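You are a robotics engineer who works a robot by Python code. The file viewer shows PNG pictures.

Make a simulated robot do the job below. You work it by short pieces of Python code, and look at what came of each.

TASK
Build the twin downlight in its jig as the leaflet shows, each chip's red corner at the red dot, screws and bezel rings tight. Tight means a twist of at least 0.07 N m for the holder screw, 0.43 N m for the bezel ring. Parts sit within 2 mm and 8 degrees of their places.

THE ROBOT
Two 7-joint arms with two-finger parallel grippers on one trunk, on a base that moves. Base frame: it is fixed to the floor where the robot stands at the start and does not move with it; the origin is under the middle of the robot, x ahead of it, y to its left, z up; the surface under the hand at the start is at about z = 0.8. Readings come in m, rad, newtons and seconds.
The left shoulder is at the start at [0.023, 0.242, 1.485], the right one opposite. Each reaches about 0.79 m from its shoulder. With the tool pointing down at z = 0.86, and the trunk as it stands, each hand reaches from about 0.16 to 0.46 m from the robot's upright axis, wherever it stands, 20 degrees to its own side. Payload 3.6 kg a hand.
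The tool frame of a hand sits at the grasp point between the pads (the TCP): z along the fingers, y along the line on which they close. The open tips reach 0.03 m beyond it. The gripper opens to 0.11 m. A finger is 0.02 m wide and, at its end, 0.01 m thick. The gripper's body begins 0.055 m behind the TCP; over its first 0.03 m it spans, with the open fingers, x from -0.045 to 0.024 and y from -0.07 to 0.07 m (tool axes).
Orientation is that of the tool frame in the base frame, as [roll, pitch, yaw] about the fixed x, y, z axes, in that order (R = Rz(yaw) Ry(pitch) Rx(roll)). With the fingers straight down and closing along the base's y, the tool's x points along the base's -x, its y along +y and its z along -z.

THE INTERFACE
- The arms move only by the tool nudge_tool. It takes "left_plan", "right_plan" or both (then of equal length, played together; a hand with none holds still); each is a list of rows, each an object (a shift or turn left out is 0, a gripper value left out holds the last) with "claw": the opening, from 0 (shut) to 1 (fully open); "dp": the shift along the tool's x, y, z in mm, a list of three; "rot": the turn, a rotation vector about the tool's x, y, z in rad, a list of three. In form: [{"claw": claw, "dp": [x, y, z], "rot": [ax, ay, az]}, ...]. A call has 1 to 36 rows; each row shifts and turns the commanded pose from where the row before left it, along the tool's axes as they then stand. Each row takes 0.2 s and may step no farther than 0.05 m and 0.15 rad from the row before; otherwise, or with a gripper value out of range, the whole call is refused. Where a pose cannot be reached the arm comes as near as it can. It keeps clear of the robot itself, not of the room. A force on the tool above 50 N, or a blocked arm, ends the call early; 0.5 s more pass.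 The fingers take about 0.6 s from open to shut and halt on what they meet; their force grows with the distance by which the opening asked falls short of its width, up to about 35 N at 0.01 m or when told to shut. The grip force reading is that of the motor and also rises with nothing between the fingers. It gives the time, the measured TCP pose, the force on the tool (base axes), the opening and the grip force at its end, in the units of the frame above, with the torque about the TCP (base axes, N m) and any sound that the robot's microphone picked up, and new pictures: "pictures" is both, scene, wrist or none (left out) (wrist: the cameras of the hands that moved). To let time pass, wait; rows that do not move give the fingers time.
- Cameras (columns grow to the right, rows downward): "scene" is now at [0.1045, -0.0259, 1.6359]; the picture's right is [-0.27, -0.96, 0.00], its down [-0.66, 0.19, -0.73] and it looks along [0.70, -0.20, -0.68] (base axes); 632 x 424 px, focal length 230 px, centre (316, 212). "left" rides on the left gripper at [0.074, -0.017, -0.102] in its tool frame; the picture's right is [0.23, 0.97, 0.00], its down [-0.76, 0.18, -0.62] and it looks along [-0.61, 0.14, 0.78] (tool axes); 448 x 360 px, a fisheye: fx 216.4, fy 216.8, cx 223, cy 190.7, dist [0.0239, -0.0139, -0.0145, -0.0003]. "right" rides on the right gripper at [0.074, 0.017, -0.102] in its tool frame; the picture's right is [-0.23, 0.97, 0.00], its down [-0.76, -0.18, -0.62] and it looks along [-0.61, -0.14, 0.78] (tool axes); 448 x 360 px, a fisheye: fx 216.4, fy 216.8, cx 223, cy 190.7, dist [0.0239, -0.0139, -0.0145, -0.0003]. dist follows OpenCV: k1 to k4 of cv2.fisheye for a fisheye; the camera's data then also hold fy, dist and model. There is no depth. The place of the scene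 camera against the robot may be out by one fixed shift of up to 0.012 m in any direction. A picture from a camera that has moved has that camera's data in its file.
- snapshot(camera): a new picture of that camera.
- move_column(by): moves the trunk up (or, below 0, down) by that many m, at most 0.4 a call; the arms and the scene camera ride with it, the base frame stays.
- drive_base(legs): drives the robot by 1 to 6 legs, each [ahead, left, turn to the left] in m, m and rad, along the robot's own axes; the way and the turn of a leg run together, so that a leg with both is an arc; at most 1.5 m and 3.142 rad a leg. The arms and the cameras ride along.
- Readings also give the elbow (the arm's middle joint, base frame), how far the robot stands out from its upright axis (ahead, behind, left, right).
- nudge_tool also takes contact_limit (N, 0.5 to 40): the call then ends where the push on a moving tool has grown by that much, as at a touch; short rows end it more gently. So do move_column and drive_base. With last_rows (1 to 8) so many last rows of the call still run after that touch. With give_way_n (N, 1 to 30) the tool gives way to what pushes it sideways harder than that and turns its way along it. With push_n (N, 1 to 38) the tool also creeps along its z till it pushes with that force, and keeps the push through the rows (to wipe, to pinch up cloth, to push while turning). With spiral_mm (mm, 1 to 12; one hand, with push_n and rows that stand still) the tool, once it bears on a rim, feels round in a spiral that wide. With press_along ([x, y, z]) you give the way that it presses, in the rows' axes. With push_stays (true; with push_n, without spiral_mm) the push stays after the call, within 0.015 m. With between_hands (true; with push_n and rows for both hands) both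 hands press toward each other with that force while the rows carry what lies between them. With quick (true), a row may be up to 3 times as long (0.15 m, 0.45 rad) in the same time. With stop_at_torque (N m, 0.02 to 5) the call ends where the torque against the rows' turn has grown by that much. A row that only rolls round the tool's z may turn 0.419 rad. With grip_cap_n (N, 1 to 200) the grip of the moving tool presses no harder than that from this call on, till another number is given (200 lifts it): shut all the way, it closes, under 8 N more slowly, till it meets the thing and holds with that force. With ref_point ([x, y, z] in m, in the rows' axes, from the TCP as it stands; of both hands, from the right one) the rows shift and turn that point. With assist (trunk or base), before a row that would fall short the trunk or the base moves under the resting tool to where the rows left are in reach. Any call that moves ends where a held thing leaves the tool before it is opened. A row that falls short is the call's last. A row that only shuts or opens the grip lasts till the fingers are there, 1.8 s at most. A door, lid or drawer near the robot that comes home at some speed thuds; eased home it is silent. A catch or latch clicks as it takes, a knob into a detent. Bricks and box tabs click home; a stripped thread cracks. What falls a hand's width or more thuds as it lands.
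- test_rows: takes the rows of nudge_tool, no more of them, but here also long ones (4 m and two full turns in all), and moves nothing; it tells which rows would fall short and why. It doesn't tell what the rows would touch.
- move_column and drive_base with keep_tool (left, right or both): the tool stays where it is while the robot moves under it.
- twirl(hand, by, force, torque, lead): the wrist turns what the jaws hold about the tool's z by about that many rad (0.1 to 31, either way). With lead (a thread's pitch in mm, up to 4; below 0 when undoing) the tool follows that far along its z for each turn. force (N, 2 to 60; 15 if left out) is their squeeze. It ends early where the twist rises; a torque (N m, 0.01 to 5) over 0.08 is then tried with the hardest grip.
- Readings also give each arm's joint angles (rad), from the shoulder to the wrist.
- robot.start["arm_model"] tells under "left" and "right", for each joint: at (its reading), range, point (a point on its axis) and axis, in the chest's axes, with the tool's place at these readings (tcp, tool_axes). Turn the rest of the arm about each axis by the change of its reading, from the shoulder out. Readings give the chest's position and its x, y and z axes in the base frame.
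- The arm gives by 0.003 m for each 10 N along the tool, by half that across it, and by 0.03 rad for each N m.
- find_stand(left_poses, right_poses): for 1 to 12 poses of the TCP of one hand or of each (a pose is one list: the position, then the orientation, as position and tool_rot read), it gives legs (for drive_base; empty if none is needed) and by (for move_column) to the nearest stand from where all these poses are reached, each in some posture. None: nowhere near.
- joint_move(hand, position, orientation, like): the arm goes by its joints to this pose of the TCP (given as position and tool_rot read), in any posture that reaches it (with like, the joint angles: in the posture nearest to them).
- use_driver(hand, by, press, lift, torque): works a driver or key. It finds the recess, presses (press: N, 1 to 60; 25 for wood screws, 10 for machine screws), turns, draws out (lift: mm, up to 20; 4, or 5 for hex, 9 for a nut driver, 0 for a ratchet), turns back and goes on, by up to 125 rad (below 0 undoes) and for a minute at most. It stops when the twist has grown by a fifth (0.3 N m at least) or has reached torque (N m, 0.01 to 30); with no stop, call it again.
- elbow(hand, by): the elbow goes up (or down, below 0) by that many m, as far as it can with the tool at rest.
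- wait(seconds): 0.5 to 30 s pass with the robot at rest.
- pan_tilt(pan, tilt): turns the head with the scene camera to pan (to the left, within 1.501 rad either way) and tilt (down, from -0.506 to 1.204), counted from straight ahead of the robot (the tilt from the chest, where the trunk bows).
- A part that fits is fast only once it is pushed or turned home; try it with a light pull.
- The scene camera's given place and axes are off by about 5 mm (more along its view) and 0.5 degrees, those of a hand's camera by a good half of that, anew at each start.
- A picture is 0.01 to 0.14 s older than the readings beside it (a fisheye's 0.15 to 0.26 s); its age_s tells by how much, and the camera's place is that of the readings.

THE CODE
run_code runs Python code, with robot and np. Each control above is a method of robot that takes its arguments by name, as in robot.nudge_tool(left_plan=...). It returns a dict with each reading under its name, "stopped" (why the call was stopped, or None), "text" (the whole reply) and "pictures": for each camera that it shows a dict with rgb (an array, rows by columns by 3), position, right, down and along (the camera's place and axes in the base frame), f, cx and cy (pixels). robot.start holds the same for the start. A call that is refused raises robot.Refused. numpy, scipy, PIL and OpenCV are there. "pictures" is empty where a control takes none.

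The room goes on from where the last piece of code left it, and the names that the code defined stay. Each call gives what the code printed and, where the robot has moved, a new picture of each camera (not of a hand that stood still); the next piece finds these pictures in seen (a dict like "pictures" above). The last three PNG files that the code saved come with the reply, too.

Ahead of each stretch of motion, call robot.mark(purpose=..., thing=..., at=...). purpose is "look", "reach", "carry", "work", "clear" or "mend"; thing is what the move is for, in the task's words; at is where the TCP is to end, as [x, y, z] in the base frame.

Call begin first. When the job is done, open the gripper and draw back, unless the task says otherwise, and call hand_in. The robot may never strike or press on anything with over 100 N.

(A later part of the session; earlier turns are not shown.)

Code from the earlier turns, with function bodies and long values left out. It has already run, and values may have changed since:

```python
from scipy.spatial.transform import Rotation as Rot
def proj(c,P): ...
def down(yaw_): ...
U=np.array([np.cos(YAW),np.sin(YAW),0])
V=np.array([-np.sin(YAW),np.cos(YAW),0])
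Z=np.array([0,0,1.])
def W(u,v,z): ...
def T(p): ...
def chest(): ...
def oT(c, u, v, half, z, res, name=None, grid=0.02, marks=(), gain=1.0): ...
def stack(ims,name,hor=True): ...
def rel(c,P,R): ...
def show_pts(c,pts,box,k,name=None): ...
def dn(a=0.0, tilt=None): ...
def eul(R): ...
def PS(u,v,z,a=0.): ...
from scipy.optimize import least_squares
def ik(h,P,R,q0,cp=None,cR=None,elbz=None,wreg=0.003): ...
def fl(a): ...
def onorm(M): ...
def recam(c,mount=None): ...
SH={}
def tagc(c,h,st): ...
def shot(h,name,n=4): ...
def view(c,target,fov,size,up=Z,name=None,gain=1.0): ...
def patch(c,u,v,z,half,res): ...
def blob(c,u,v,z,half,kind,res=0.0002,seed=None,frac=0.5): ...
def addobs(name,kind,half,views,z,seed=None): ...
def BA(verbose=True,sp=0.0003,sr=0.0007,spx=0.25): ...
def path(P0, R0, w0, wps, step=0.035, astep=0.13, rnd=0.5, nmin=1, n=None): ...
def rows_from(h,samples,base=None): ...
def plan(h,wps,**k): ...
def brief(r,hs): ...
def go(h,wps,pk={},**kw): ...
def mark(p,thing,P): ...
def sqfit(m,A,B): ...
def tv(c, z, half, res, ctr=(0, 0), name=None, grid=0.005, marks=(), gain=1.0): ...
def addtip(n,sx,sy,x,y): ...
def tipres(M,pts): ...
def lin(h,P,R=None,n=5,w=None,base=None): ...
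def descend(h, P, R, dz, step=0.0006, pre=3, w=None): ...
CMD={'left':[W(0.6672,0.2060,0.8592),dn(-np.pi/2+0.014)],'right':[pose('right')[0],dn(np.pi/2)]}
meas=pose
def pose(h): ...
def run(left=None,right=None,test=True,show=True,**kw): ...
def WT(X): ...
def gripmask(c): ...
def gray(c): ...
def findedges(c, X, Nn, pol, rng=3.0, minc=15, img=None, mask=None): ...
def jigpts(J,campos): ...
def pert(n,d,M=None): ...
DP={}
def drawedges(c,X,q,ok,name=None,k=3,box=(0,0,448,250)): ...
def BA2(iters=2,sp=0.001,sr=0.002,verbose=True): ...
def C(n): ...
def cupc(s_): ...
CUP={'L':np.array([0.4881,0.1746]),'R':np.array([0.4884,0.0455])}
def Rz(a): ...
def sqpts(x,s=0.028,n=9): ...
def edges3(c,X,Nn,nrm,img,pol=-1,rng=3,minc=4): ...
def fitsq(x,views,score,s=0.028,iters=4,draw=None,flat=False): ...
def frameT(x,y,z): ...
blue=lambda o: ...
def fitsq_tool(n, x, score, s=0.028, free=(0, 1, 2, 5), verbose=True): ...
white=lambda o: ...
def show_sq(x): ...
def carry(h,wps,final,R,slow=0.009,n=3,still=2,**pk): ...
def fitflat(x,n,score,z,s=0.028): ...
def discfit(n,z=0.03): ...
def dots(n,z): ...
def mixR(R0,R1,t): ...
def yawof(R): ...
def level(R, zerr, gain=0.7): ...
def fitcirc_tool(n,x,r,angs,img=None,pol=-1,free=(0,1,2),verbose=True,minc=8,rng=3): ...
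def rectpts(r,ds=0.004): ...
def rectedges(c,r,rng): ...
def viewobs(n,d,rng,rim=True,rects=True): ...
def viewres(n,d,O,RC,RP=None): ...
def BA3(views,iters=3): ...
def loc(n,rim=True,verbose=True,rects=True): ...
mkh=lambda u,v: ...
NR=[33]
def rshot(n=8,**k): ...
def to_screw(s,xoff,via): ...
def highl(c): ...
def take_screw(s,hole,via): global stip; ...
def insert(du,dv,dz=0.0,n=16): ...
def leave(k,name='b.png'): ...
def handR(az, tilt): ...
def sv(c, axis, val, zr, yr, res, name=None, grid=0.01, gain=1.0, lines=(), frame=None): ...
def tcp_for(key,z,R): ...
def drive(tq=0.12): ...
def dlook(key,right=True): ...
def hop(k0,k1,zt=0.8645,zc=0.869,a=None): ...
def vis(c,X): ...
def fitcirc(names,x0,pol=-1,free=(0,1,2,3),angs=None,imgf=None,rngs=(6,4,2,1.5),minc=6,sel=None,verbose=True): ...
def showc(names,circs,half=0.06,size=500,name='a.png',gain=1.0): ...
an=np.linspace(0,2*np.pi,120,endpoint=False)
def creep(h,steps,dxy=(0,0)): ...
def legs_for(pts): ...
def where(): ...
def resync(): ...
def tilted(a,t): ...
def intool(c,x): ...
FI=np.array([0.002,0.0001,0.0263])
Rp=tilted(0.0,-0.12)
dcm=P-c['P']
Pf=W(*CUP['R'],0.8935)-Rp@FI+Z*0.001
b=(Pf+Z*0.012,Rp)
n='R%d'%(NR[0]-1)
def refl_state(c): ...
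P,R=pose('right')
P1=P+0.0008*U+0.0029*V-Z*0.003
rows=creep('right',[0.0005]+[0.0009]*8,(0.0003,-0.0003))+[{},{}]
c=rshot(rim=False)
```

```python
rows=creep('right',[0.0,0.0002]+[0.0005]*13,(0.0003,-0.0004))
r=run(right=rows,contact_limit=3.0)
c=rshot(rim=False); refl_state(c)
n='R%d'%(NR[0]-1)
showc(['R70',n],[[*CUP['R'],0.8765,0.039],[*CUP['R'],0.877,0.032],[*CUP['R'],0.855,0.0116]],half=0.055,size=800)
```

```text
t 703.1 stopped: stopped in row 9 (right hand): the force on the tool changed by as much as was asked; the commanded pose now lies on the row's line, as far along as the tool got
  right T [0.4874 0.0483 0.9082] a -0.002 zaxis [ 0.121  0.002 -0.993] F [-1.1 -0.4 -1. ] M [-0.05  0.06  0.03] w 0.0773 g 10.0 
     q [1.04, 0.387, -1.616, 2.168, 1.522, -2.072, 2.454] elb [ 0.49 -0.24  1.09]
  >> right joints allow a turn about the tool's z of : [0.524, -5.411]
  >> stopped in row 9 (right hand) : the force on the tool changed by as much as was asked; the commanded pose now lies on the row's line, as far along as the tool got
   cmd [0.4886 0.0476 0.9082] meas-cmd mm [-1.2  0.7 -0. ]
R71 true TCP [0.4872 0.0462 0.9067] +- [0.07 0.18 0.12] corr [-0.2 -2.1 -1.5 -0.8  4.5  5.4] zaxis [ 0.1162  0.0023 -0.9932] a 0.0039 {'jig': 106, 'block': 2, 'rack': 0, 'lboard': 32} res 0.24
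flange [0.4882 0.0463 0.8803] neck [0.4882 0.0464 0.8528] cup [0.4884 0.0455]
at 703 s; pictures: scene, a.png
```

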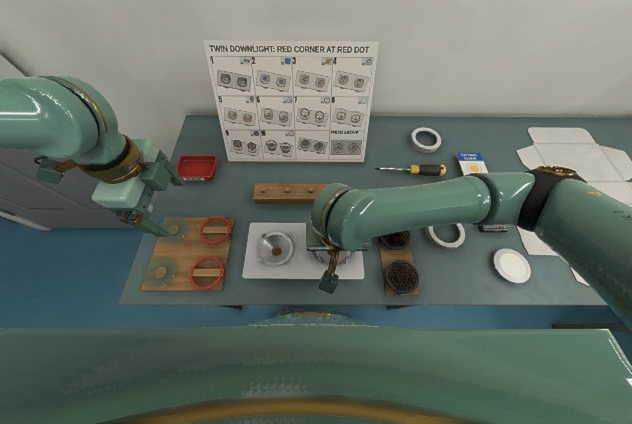

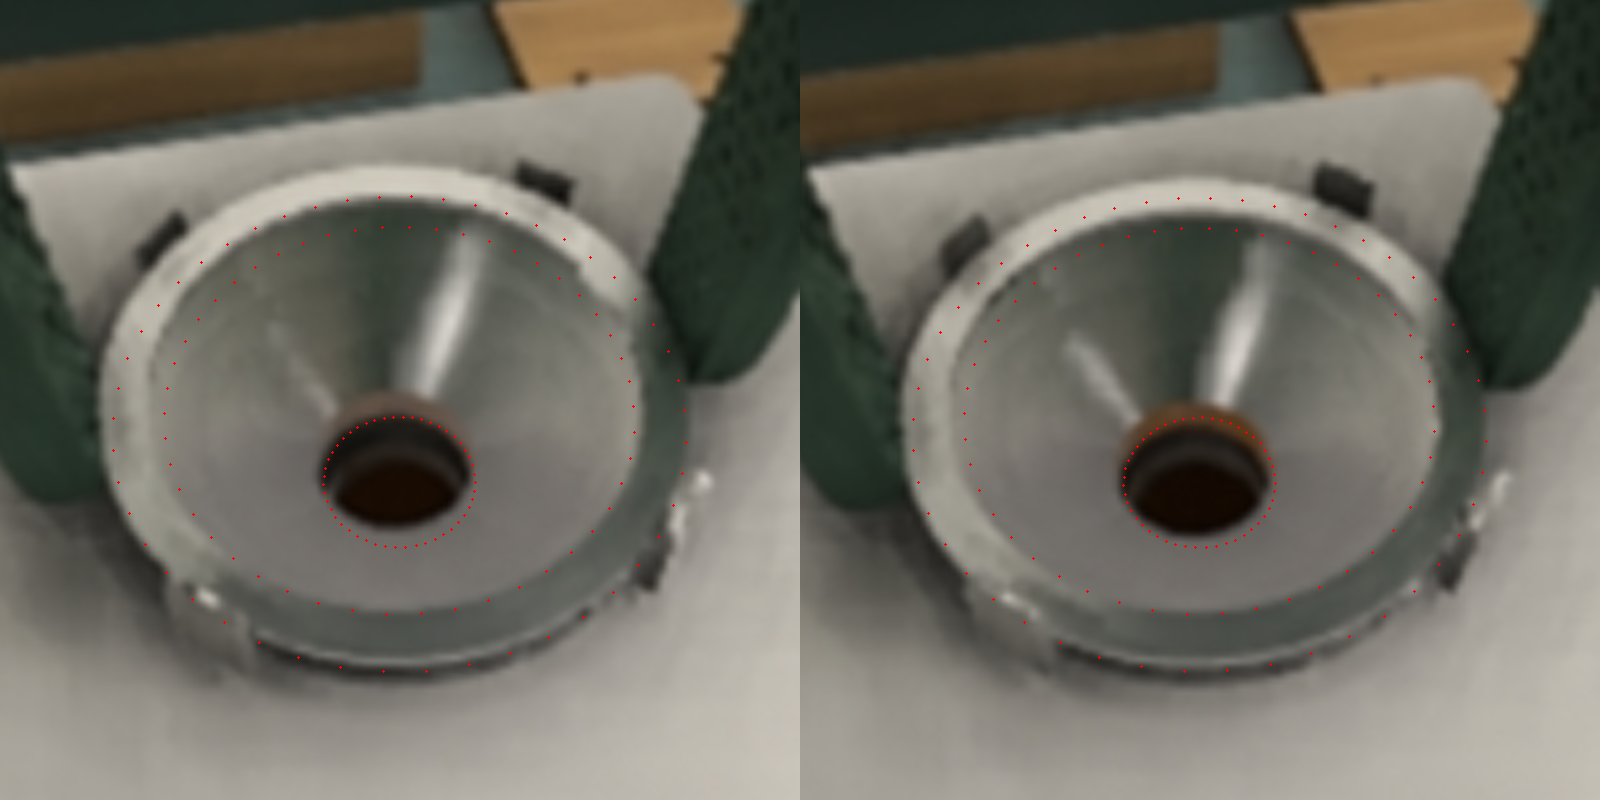

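```python
rows=creep('right',[0.0,0.0,0.0002]+[0.0005]*8,(-0.0001,-0.0007))
r=run(right=rows,contact_limit=3.5)
c=rshot(rim=False); refl_state(c)
```

```text
t 705.0 stopped: stopped in row 7 (right hand): the force on the tool changed by as much as was asked; the commanded pose now lies on the row's line, as far along as the tool got
  right T [0.4887 0.0476 0.9074] a -0.002 zaxis [ 0.121  0.004 -0.993] F [-0.4  1.7 -0.7] M [ 0.03 -0.01  0.01] w 0.0773 g 9.6 
     q [1.04, 0.393, -1.614, 2.169, 1.52, -2.068, 2.45] elb [ 0.5  -0.24  1.09]
  >> right joints allow a turn about the tool's z of : [0.524, -5.411]
  >> stopped in row 7 (right hand) : the force on the tool changed by as much as was asked; the commanded pose now lies on the row's line, as far along as the tool got
   cmd [0.4885 0.0469 0.9074] meas-cmd mm [ 0.1  0.7 -0. ]
R72 true TCP [0.4877 0.0452 0.907 ] +- [0.07 0.18 0.12] corr [-1.  -2.3 -0.4  0.5  4.1  4.8] zaxis [ 0.1166  0.0055 -0.9932] a 0.0031 {'jig': 106, 'block': 2, 'rack': 0, 'lboard': 31} res 0.24
flange [0.4888 0.0455 0.8807] neck [0.4888 0.0456 0.8532] cup [0.4884 0.0455]
at 705 s; pictures: scene
```

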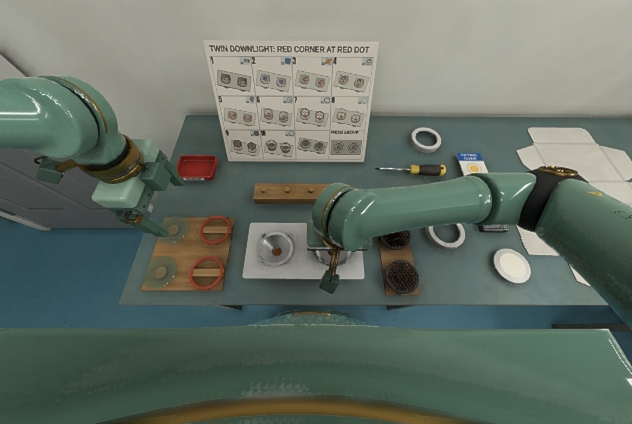

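```python
P,R=pose('right')
mark('clear','reflector 2',P+Z*0.04)
rows=[{'claw':0.084/0.11},{}]+rows_from('right',lin('right',P+Z*0.035,dn(0.0),3,0.09))+[{},{}]
r=run(right=rows)
c=rshot(rim=False); n='R%d'%(NR[0]-1)
showc(['R72',n],[[*CUP['R'],0.8765,0.039],[*CUP['R'],0.877,0.032],[*CUP['R'],0.855,0.0116]],half=0.055,size=800)
showc(['R72',n],[[*CUP['L'],0.8765,0.039],[*CUP['L'],0.877,0.032],[*CUP['L'],0.855,0.0116]],half=0.055,size=800,name='b.png')
```

```text
t 706.8 stopped: None
  right T [0.4854 0.0476 0.9418] a 0.001 zaxis [ 0.002  0.004 -1.   ] F [ 1.  -0.2  0.8] M [-0.   -0.02  0.  ] w 0.0903 g 0.0 
     q [1.145, 0.393, -1.566, 2.18, 1.765, -2.065, 2.456] elb [ 0.51 -0.24  1.11]
  >> left_mean force : [0.12, -0.1, 0.42]
  >> right_mean force : [0.41, -0.31, -0.13]
  >> right joints allow a turn about the tool's z of : [0.524, -5.76]
   cmd [0.4885 0.0469 0.9424] meas-cmd mm [-3.1  0.7 -0.6]
R73 true TCP [0.4855 0.0454 0.9423] +- [0.12 0.19 0.11] corr [ 0.1 -2.2  0.5  2.3 -0.1  5.7] zaxis [ 0.0021  0.0059 -1.    ] a 0.0071 {'jig': 124, 'block': 24, 'rack': 0, 'lboard': 36} res 0.19
at 707 s; pictures: scene, right, a.png, b.png
```

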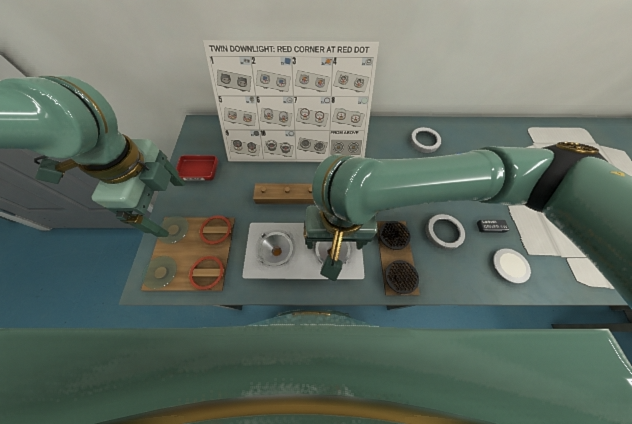

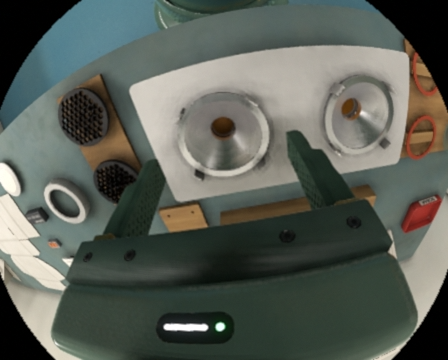

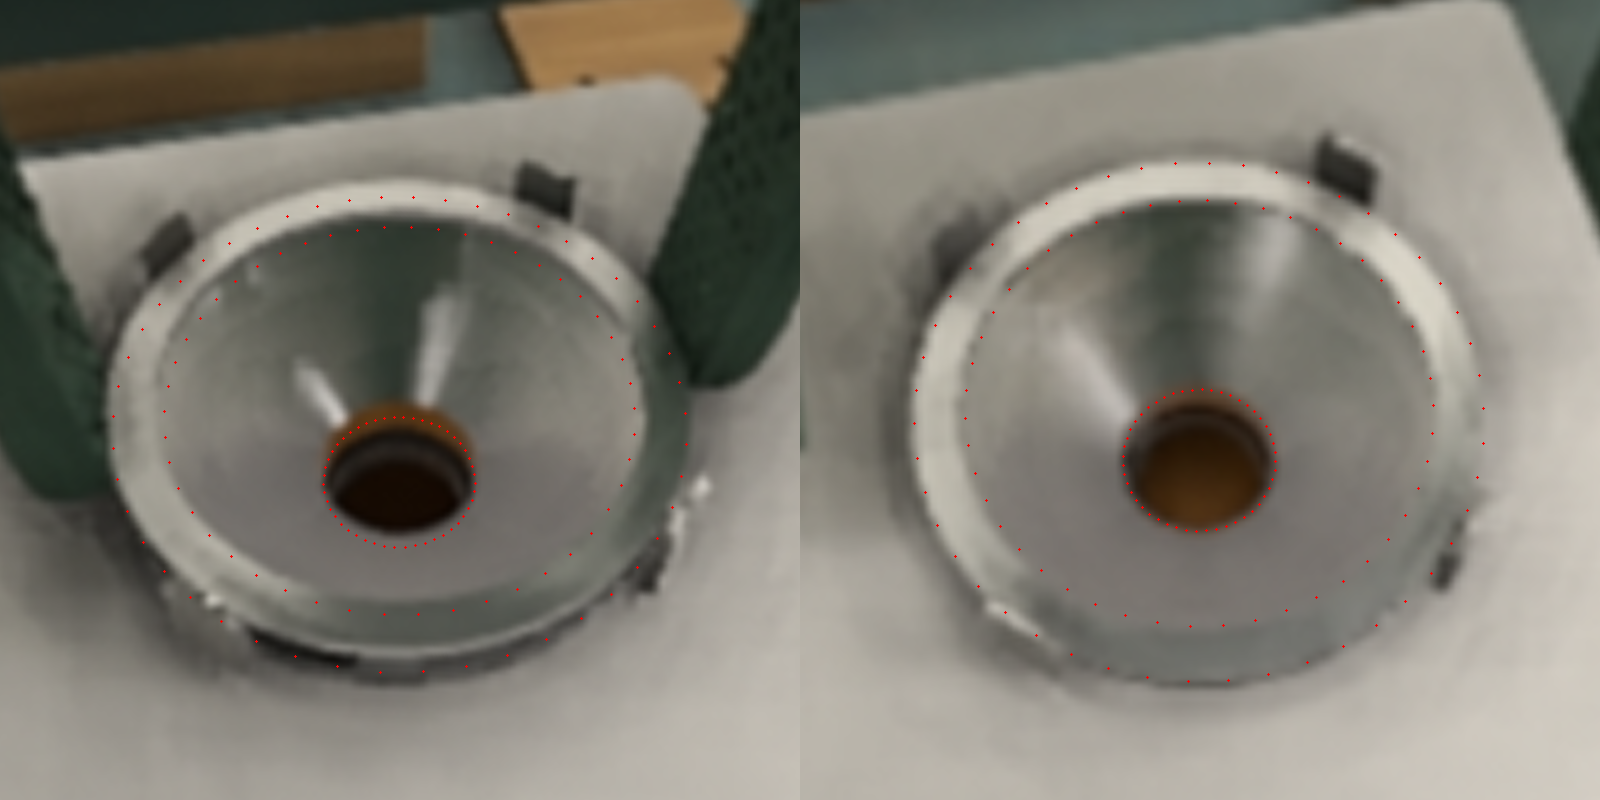

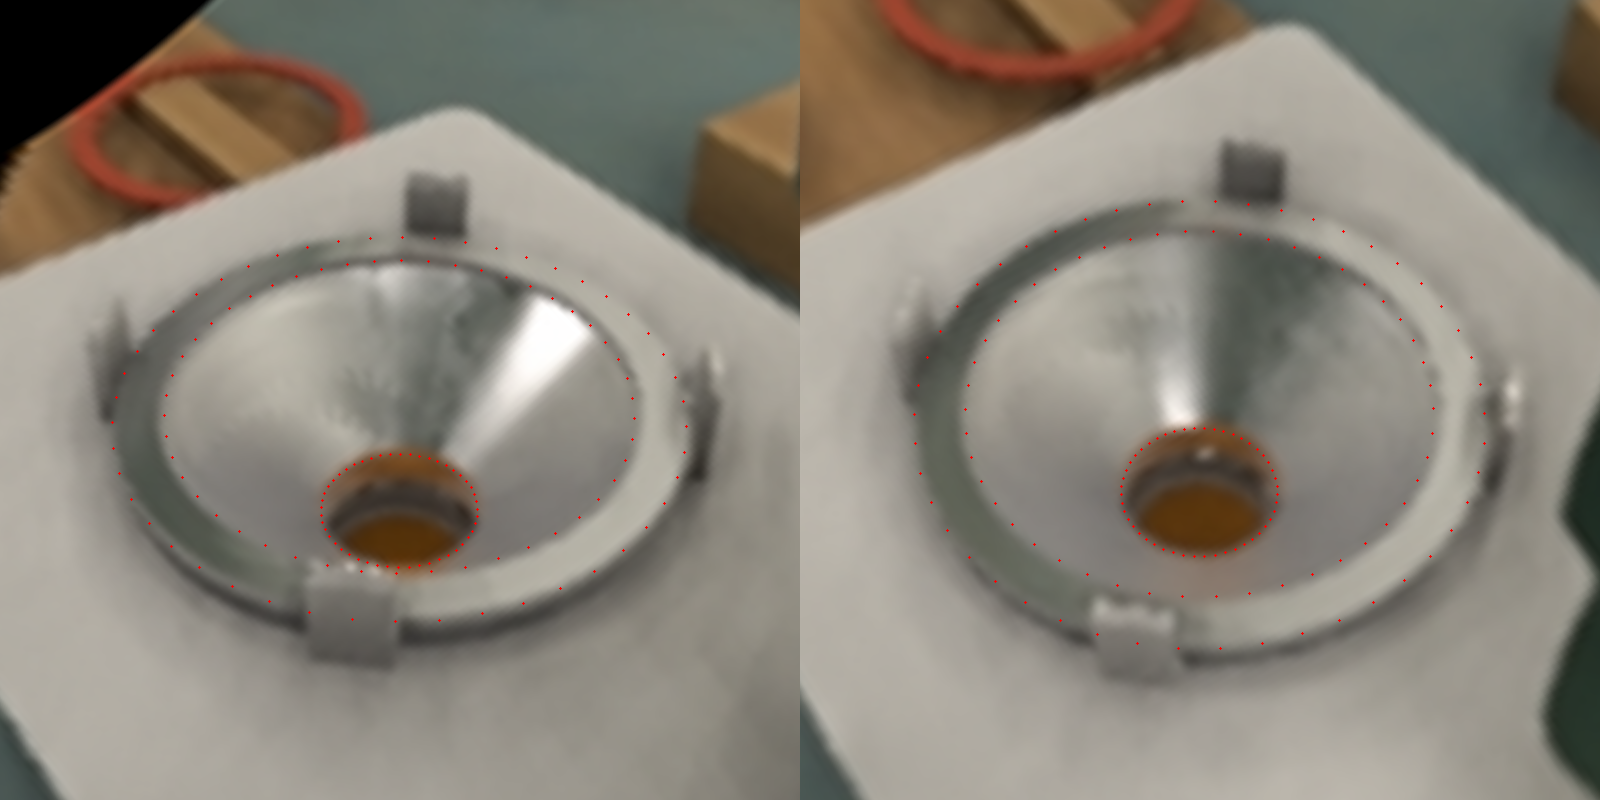

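```python
ims=[oT(C(n),0.51,0.41,(0.12,0.13),0.82,0.0003,grid=0.02,gain=1.2) for n in('L38','L36')]
stack(ims,'a.png')
for n in SH:
    cc=C(n); q=proj(cc,W(0.5,0.35,0.82)); 
    if np.hypot(q[0]-223,q[1]-190)<205 and q[1]<225 and q[1]>10: print(n,np.round(T(cc['position']),3),np.round(q),n in DP)
```

```text
L0 [0.229 0.251 1.117] [197. 210.] True
L1 [0.417 0.254 1.118] [274. 118.] True
R3 [ 0.592 -0.193  1.291] [288. 221.] True
R12 [0.56  0.156 0.983] [ 64. 169.] True
R13 [0.559 0.156 0.978] [ 60. 172.] True
R14 [0.559 0.155 0.978] [ 59. 171.] True
R15 [0.558 0.156 0.978] [ 60. 171.] True
R16 [0.558 0.156 1.032] [ 84. 147.] True
R23 [0.558 0.025 1.036] [ 34. 167.] True
L29 [0.642 0.496 0.948] [ 47. 193.] False
L30 [0.641 0.495 0.938] [ 43. 199.] False
L36 [0.484 0.445 1.078] [219. 120.] False
R32 [0.475 0.112 1.048] [243. 218.] True
Ld1 [0.448 0.26  1.137] [291.  18.] True
Ld2 [0.502 0.123 1.124] [202. 179.] True
Ld3 [0.505 0.123 1.12 ] [199. 180.] True
Ld6 [0.413 0.155 1.116] [351. 104.] True
Ld7 [0.419 0.071 1.132] [386. 106.] True
Ld8 [0.545 0.017 1.115] [111. 194.] True
Ld9 [ 0.547 -0.022  1.13 ] [ 98. 196.] True
L37 [0.514 0.433 1.1  ] [197. 102.] True
L38 [0.525 0.442 1.1  ] [189. 108.] True
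at 707 s; pictures: a.png
```

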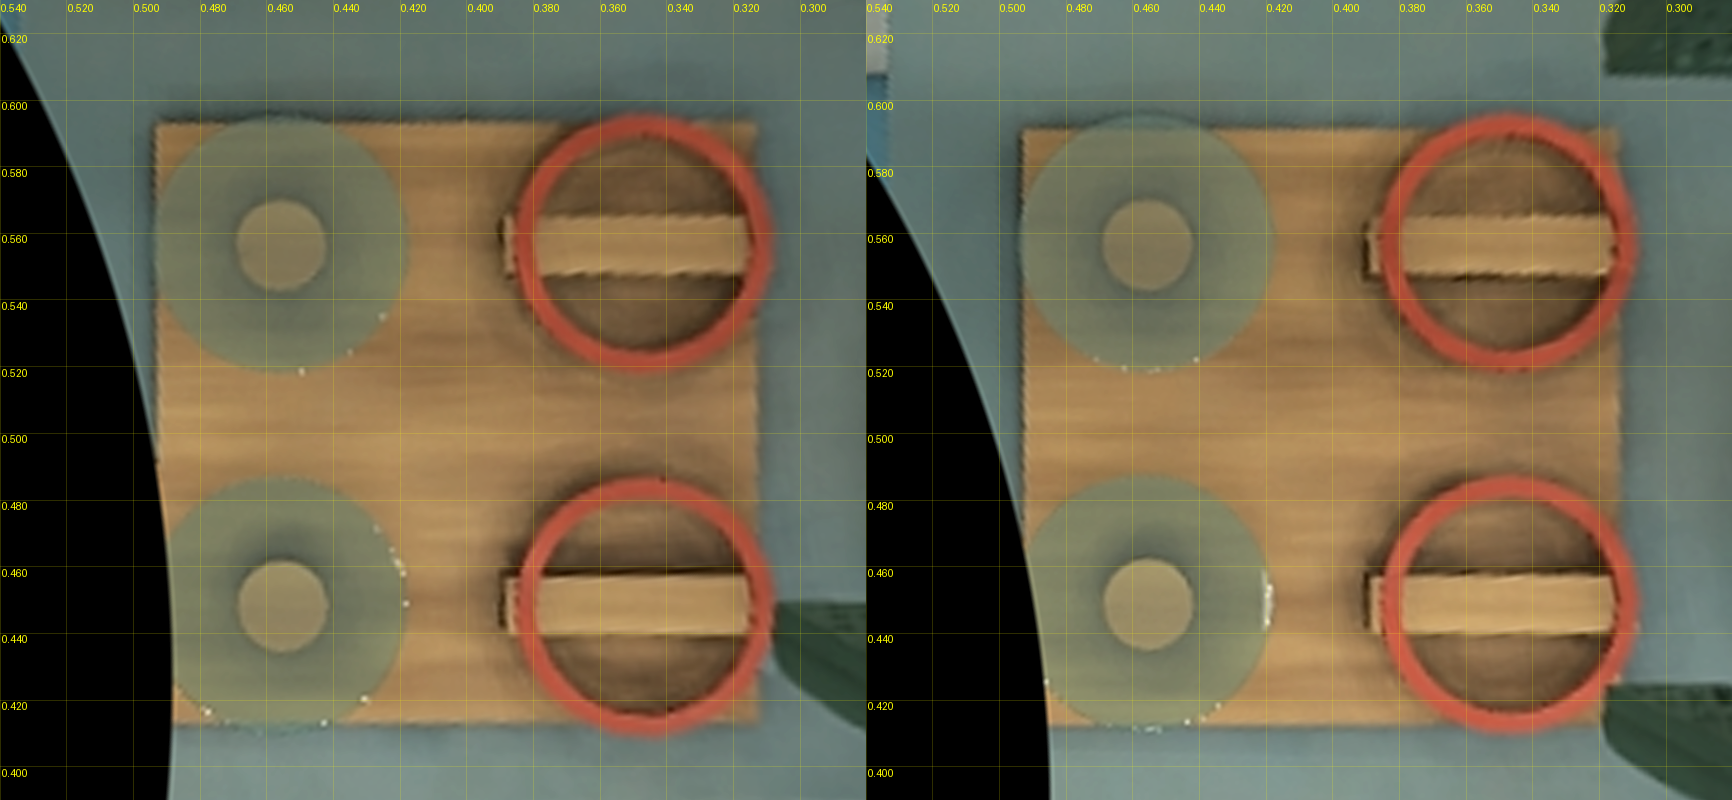

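```python
red=lambda c:(c['f32'][...,0]-c['f32'][...,1]).astype(np.float32)*1.5
grn=lambda c:(c['f32'][...,1]-c['f32'][...,0]).astype(np.float32)*3
VS=['L37','L38','L1','Ld6','Ld7','Ld3','R73']
GK=[]; GL=[]
for u0 in(0.448,0.557):
    xo=fitcirc(VS,[u0,0.347,0.82,0.0385],imgf=red,minc=5)
    xi=fitcirc(VS,[u0,0.347,0.82,0.033],imgf=red,pol=1,minc=5,rngs=(3,2,1.5))
    GK.append(xo)
for u0 in(0.448,0.557):
    xo=fitcirc(VS[:5],[u0,0.4555,0.82,0.038],imgf=grn,minc=3); GL.append(xo)
showc(['L38','Ld6','R73'],[GK[0]],size=600)
showc(['L38','L29','L30'],[GK[1]],size=600,name='b.png')
showc(['L38','L29','Ld6'],[GL[1]],size=600,name='c.png')
```

```text
['L37', 'L38', 'L1', 'Ld6', 'Ld7', 'Ld3', 'R73'] [0.4468 0.3453 0.8162 0.0393] n [120, 104, 120, 120, 120, 0, 17] res 0.28
['L37', 'L38', 'L1', 'Ld6', 'Ld7', 'Ld3', 'R73'] [0.4469 0.3453 0.8159 0.0328] n [120, 108, 120, 120, 120, 0, 0] res 0.24
['L37', 'L38', 'L1', 'Ld6', 'Ld7', 'Ld3', 'R73'] [0.5571 0.3457 0.8165 0.0393] n [120, 120, 120, 120, 120, 43, 120] res 0.36
['L37', 'L38', 'L1', 'Ld6', 'Ld7', 'Ld3', 'R73'] [0.557  0.3458 0.8162 0.0326] n [120, 120, 120, 120, 120, 39, 120] res 0.40
['L37', 'L38', 'L1', 'Ld6', 'Ld7'] [0.4472 0.4569 0.8154 0.0393] n [68, 81, 104, 92, 49] res 0.43
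['L37', 'L38', 'L1', 'Ld6', 'Ld7'] [0.5571 0.4561 0.8152 0.0391] n [91, 92, 55, 67, 64] res 0.40
at 707 s; pictures: a.png, b.png, c.png
```

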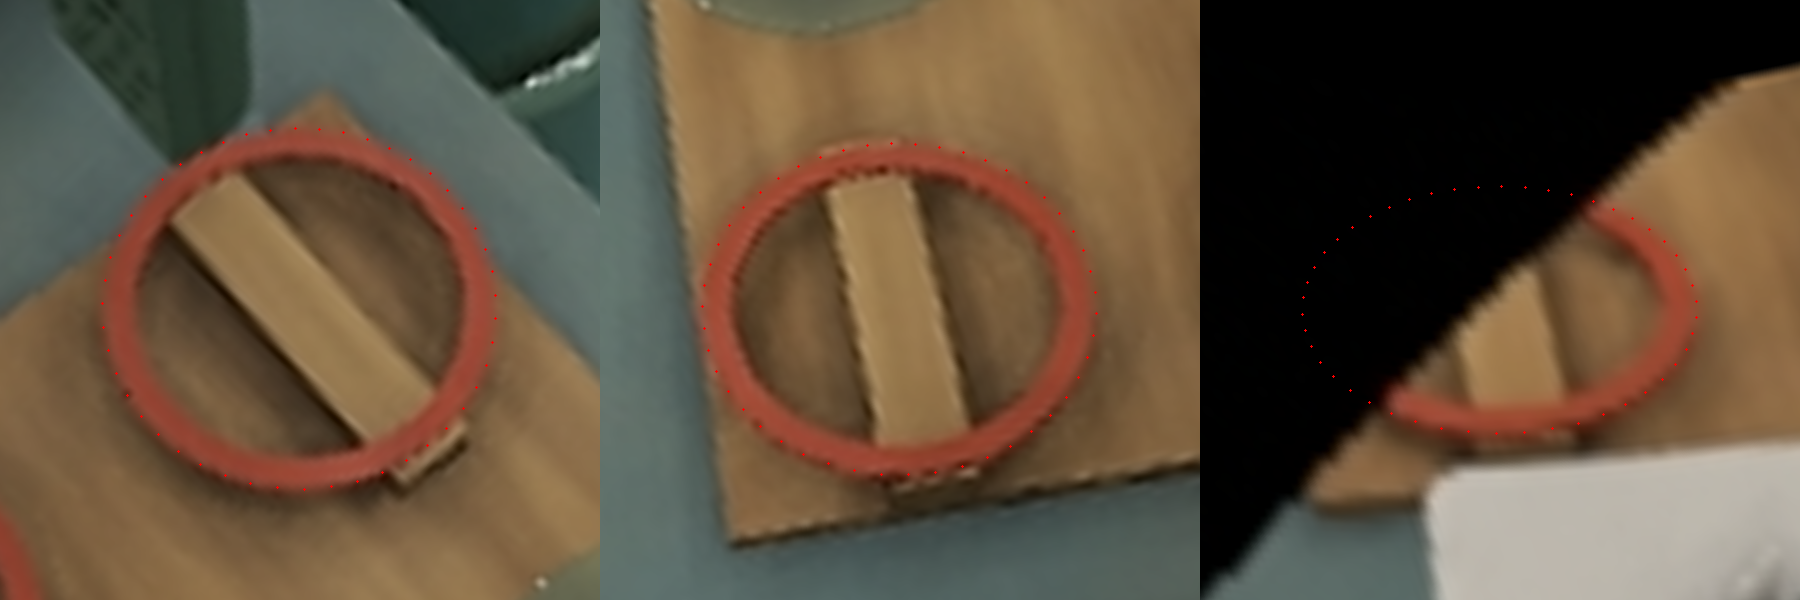

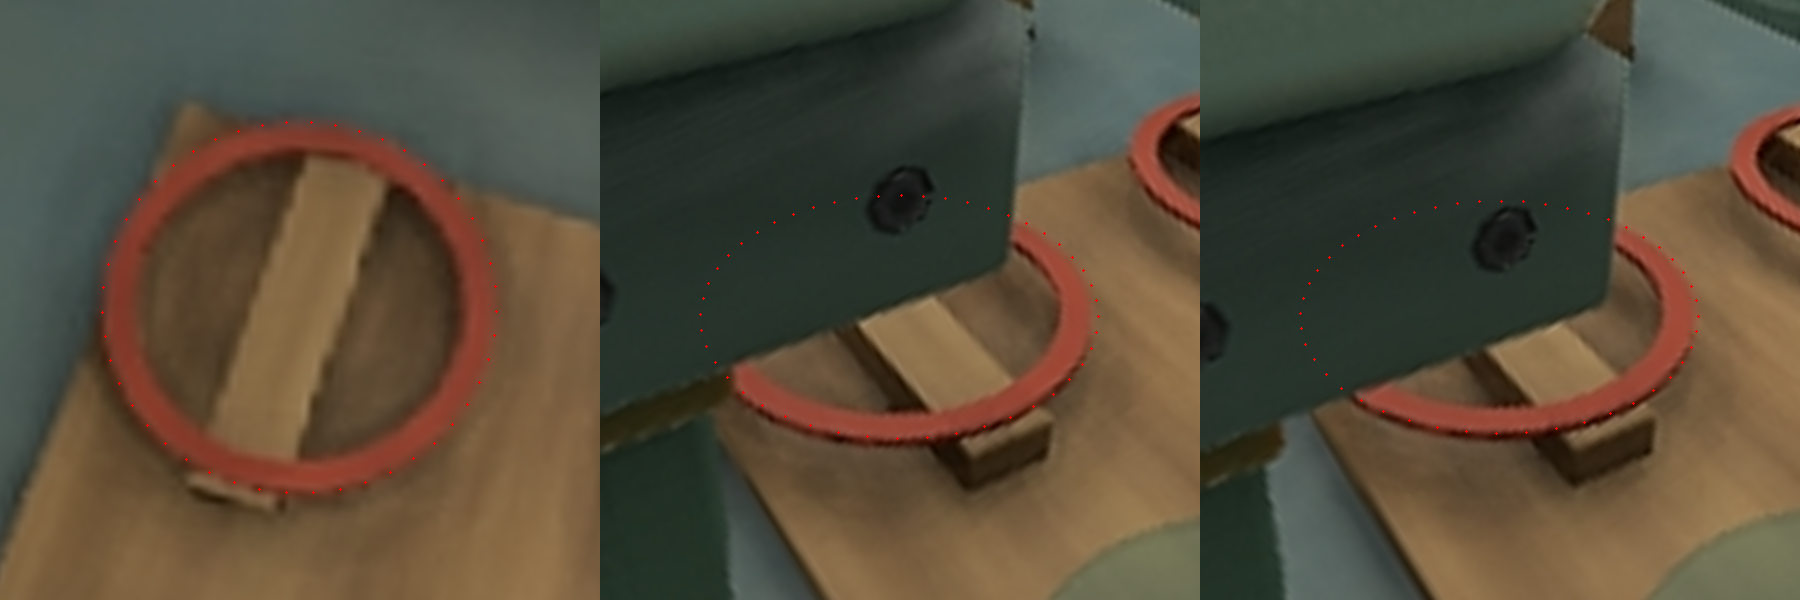

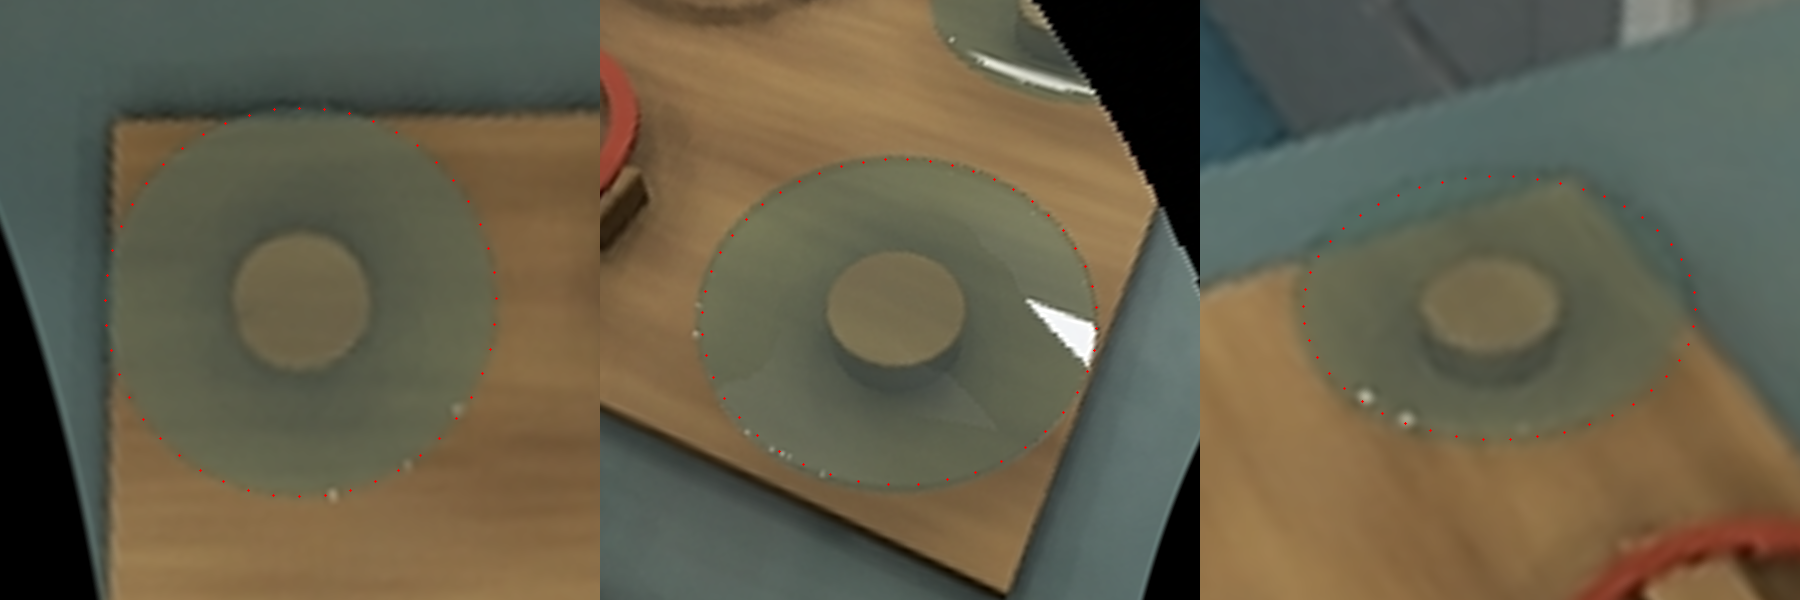

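```python
NL=[39]
def lshot(**k):
    nm='L%d'%NL[0]; NL[0]+=1; shot('left',nm,8); c=loc(nm,rim=False,**k); c['name']=nm; return c
RLd=dn(-np.pi/2)
CMD['left']=[0.5*(meas('left')[0]+C('L38')['P']),meas('left')[1]]
def tograsp(h,xyz,R,via=(),zt=0.0277,w=0.092,above=0.035,step=0.035):
    Pg=W(*xyz[:3])-R[:,2]*zt
    rows=plan(h,list(via)+[(Pg+Z*above,R,w),(Pg+Z*0.012,R,w)],step=step); b=(Pg+Z*0.012,R)
    return rows+rows_from(h,lin(h,Pg,R,2,w-0.002,base=b),base=b)+[{},{}],Pg
ll,Pg=tograsp('left',GK[0],RLd)
P,R=pose('right'); PRw=W(0.55,-0.17,0.95)
rr=plan('right',[(P+Z*0.02+0.02*U-0.04*V,mixR(R,dn(np.pi/2),0.15),0.092),(PRw,dn(np.pi/2),0.092)],step=0.03,astep=0.14)
print(len(ll),len(rr))
mark('reach','gasket 1',Pg)
r=run(left=ll,right=rr+[{},{}])
c=lshot(); cr=rshot(rim=False)
def redtool(n,x0=(0,0,0.0277)):
    c=C(n); xo=fitcirc_tool(n,x0,0.0391,an,img=red(c),minc=5,rng=5); xi=fitcirc_tool(n,x0,0.0329,an,img=red(c),minc=5,rng=5,pol=1); return xo,xi
xo,xi=redtool(c['name'])
print('gasket by loc',np.round(intool(c,GK[0])*1e3,1))
```

```text
11 13
t 710.0 stopped: None
  left T [0.4483 0.3438 0.8435] a -1.576 zaxis [-0.005  0.    -1.   ] F [ 0.2  0.2 -0.1] M [ 0.01 -0.01  0.01] w 0.09 g 0.0 
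     q [1.293, 1.031, -2.15, 2.288, 1.129, -1.29, 0.304] elb [0.41 0.59 1.19]
  right T [ 0.5487 -0.171   0.9502] a 1.573 zaxis [-0.001  0.002 -1.   ] F [-0.4 -0.  -0.3] M [ 0.03 -0.   -0.01] w 0.0915 g 0.0 
     q [0.88, 1.065, -1.122, 2.215, 1.763, -1.923, 0.112] elb [ 0.39 -0.41  1.15]
  >> left_mean force : [-0.34, 0.18, -0.11]
  >> right_mean force : [0.06, -0.19, 0.01]
  >> left joints allow a turn about the tool's z of : [3.491, -2.793]
  >> right joints allow a turn about the tool's z of : [2.793, -3.142]
   cmd [0.4468 0.3453 0.8439] meas-cmd mm [ 1.5 -1.4 -0.4]
   cmd [ 0.55 -0.17  0.95] meas-cmd mm [-1.3 -1.   0.2]
numpy/_core/fromnumeric.py:3860: RuntimeWarning: Mean of empty slice.
  return _methods._mean(a, axis=axis, dtype=dtype,
numpy/_core/_methods.py:144: RuntimeWarning: invalid value encountered in scalar divide
  ret = ret.dtype.type(ret / rcount)
L39 true TCP [0.4483 0.3438 0.8435] +- [1.2 1.2 1.2] corr [0. 0. 0. 0. 0. 0.] zaxis [-0.0046  0.     -1.    ] a -1.5756 {'jig': 0, 'block': 0, 'rack': 0, 'lboard': 0} res nan
R74 true TCP [ 0.5493 -0.1697  0.9501] +- [0.41 0.33 0.38] corr [ 0.6  1.3 -0.1 -2.3 -2.4  7.3] zaxis [ 0.0018 -0.0003 -1.    ] a 1.5799 {'jig': 0, 'block': 42, 'rack': 0, 'lboard': 70} res 0.20
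L39 circle in tool mm [ 1.05  0.73 26.44 39.1 ] n 120 res 0.12
L39 circle in tool mm [ 0.96  0.68 26.87 32.9 ] n 120 res 0.15
gasket by loc [ 1.4 -1.4 27.3]
at 710 s; pictures: scene, right, left
```

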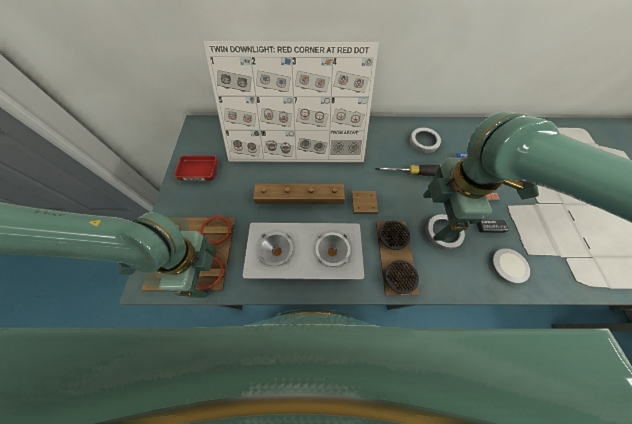

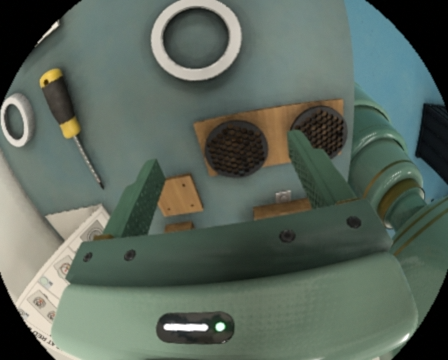

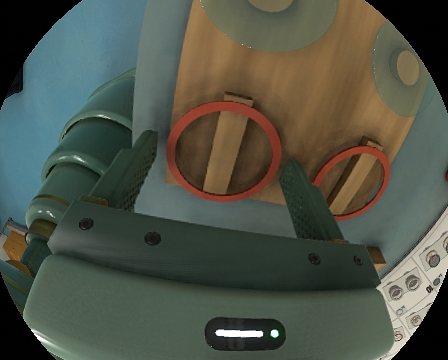

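```python
P,R=pose('left'); P1=P+R@np.array([0.0007,0.0005,-0.0006])
rows=rows_from('left',lin('left',P1,R,2,0.083))+[{'claw':0.0},{},{},{}]
r=run(left=rows,grip_cap_n=5)
shot('left','L40',8); NL[0]=41
xo,xi=redtool('L40')
tv(C('L40'),xo[2],0.05,0.00012,name='a.png',grid=0.01,marks=[(xo[0],xo[1],0.039)])
```

```text
t 712.0 stopped: None
  left T [0.4479 0.345  0.843 ] a -1.576 zaxis [ 0.002 -0.    -1.   ] F [ 0.3  0.5 -0.4] M [0.04 0.02 0.04] w 0.0777 g 4.7 
     q [1.292, 1.037, -2.149, 2.292, 1.119, -1.29, 0.305] elb [0.41 0.59 1.18]
  >> left_mean force : [-0.28, -0.06, -0.06]
  >> right_mean force : [-0.15, 0.14, 0.07]
  >> left joints allow a turn about the tool's z of : [3.491, -2.793]
   cmd [0.4473 0.346  0.8445] meas-cmd mm [ 0.6 -1.  -1.5]
L40 circle in tool mm [ 0.47  0.3  26.2  39.1 ] n 93 res 0.21
L40 circle in tool mm [ 0.38  0.29 26.65 32.9 ] n 120 res 0.19
at 712 s; pictures: scene, left, a.png
```

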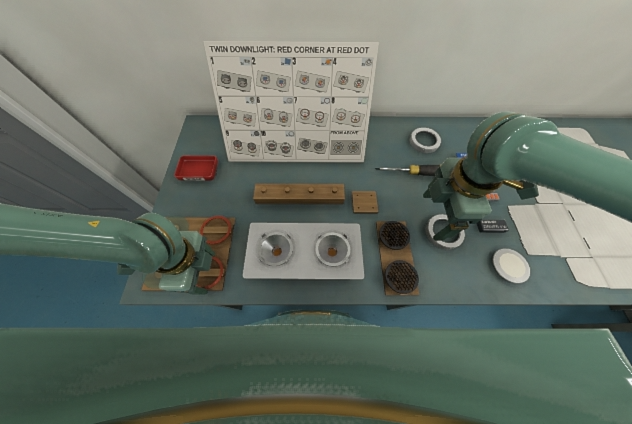

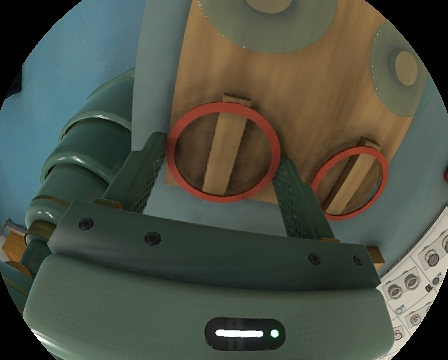

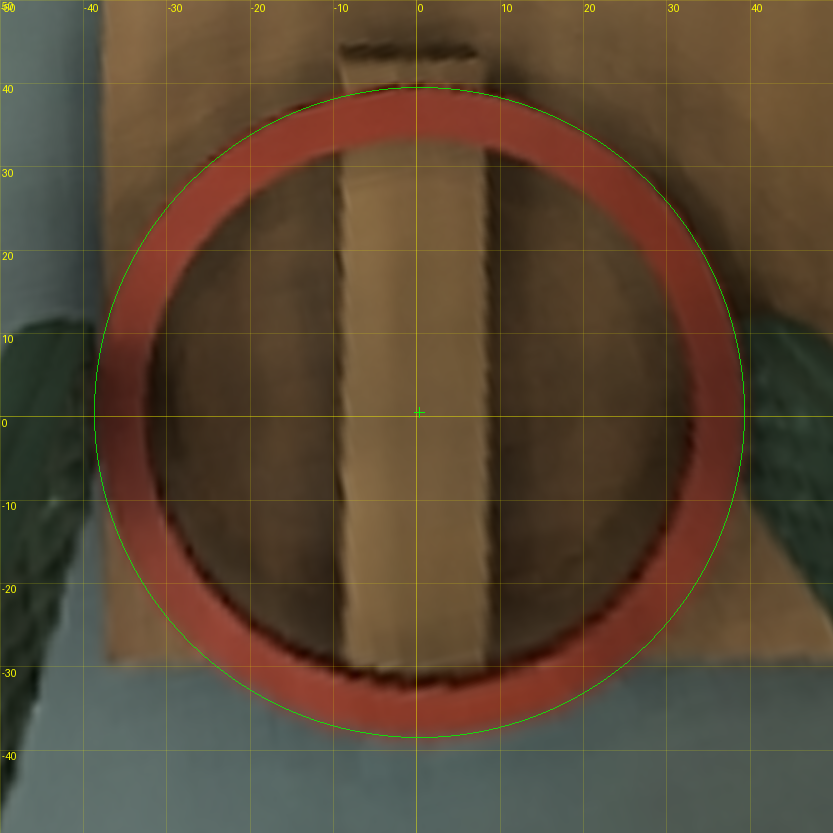

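```python
def fit_tilt(n,x0,circs,img,minc=5,rng=3,angs=an,verbose=True):
    # circs: list of (r,pol,dz); x=(x,y,z,tilt about y) in the tool frame
    c=C(n); M=np.stack([U,V,Z],1); x=np.array(list(x0)+[0.0]*(4-len(x0)),float)
    def geo(x,r,dz):
        Rt=Rot.from_rotvec([0,x[3],0]).as_matrix(); e=np.stack([np.cos(angs),np.sin(angs),0*angs],1)@Rt.T
        return (c['P']+(x[:3]+Rt[:,2]*dz+r*e)@c['R'].T)@M, e@c['R'].T@M, (c['R']@Rt[:,2])@M
    for it in range(4):
        O=[]
        for r_,pol,dz in circs:
            X,e,nz=geo(x,r_,dz); O.append(edges3(c,X,e,nz,img,pol=pol,rng=rng if it<2 else 1.5,minc=minc))
        f=lambda y:np.concatenate([((proj(c,WT(geo(y,r_,dz)[0]))-q)*nn).sum(1)[ok] for (r_,pol,dz),(q,nn,ok) in zip(circs,O)])
        s_=least_squares(f,x,loss='soft_l1',f_scale=0.3,x_scale=[1e-3]*3+[1e-2]); x=s_.x
    if verbose: print(n,'in tool mm',np.round(x[:3]*1e3,2),'tilt %.3f'%x[3],'n',[int(o[2].sum()) for o in O],'res %.2f'%(1.5*np.median(abs(s_.fun))))
    return x
GC=[(0.0391,-1,0),(0.0329,1,0)]
g0=fit_tilt('L40',[0.0004,0.0003,0.0264],GC,red(C('L40')))
def tocup(h,key,FI,R,z,off=np.zeros(3),via=(),zc=0.938,step=0.035):
    P,R0=pose(h); Pf=W(*CUP[key],z)-R@FI+off
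    P1=P+Z*0.012; rows=rows_from(h,[(P+Z*0.003,R0,None),(P1,R0,None)]); b=(P1,R0)
    Pa=P.copy(); Pa[2]=zc-0.01; Pb=Pf.copy(); Pb[2]=zc
    dv=Pb-Pa; dv[2]=0; dv/=np.linalg.norm(dv)
    Pa=Pa+dv*0.02; Pm=Pa+dv*0.04; Pm[2]=zc
    sm=path(P1,R0,None,[(Pa,R0),(Pm,mixR(R0,R,0.2))]+list(via)+[(Pb,R),(Pf+Z*0.006,R)],step=step)
    rows+=rows_from(h,sm,base=b); b=(Pf+Z*0.006,R)
    return rows+rows_from(h,lin(h,Pf,R,2,base=b),base=b)+[{},{},{}]
mark('carry','gasket 1',W(*CUP['R'],0.9075))
rows=tocup('left','R',g0[:3],RLd,0.894,step=0.03); print(len(rows))
r=run(left=rows)
c=lshot()
g=fit_tilt(c['name'],g0,GC,red(c)); print('part',np.round(T(c['P']+c['R']@g[:3]),4),CUP['R'])
```

```text
L40 in tool mm [ 0.35  0.31 26.65] tilt -0.006 n [93, 120] res 0.21
21
t 716.3 stopped: None
  left T [0.4872 0.0456 0.9195] a -1.576 zaxis [ 0.002 -0.    -1.   ] F [ 0.  -0.1  0.1] M [ 0.01  0.01 -0.04] w 0.0775 g 4.4 
     q [1.464, 0.021, -1.915, 1.876, 1.73, -1.557, 0.813] elb [0.56 0.31 1.19]
  >> left_mean force : [0.13, -0.28, 0.06]
  >> right_mean force : [-0.11, -0.19, -0.2]
  >> left joints allow a turn about the tool's z of : [3.84, -2.269]
   cmd [0.4881 0.0452 0.9207] meas-cmd mm [-0.9  0.4 -1.2]
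L41 true TCP [0.4876 0.0432 0.919 ] +- [0.09 0.3  0.15] corr [ 0.4 -2.4 -0.5  1.8 -1.3  7.2] zaxis [ 0.0029  0.0018 -1.    ] a -1.5684 {'jig': 70, 'block': 16, 'rack': 96, 'lboard': 2} res 0.16
L41 in tool mm [ 0.34  0.36 26.97] tilt -0.007 n [94, 120] res 0.22
part [0.4881 0.0435 0.8921] [0.4884 0.0455]
at 716 s; pictures: scene, left
```

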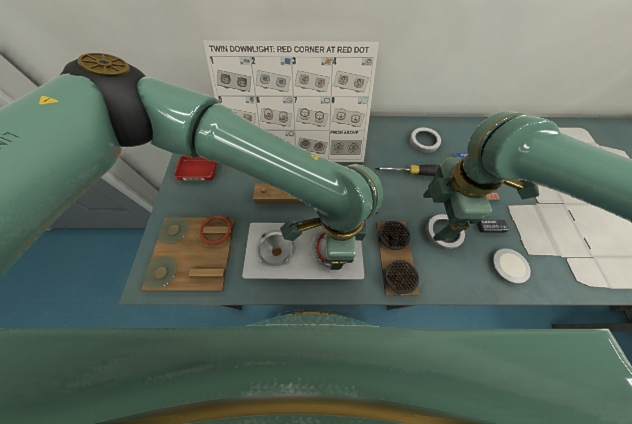

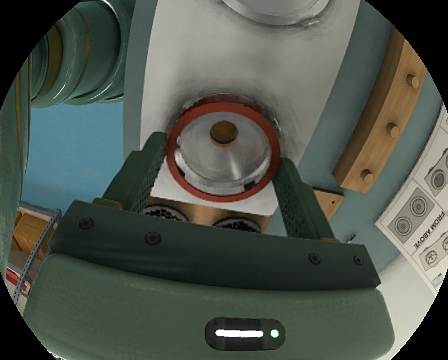

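```python
P,R=pose('left')
r=run(left=rows_from('left',lin('left',P+0.0002*U+0.0014*V-0.0015*Z,R,2))+[{},{},{}],show=False)
c=lshot(); g=fit_tilt(c['name'],g,GC,red(c)); print('part',np.round(T(c['P']+c['R']@g[:3]),4),CUP['R'])
showc([c['name']],[[*CUP['R'],0.877,0.032],[*CUP['R'],0.855,0.0116],[*CUP['R'],0.887,0.040]],half=0.055,size=900)
```

```text
L42 true TCP [0.4872 0.0444 0.9186] +- [0.08 0.3  0.15] corr [-1.1 -0.7 -0.   2.6 -1.6  7.6] zaxis [ 0.0032  0.0026 -1.    ] a -1.5680 {'jig': 71, 'block': 16, 'rack': 96, 'lboard': 2} res 0.15
L42 in tool mm [ 0.29  0.39 27.11] tilt -0.009 n [94, 120] res 0.22
part [0.4877 0.0448 0.8915] [0.4884 0.0455]
at 717 s; pictures: scene, a.png
```

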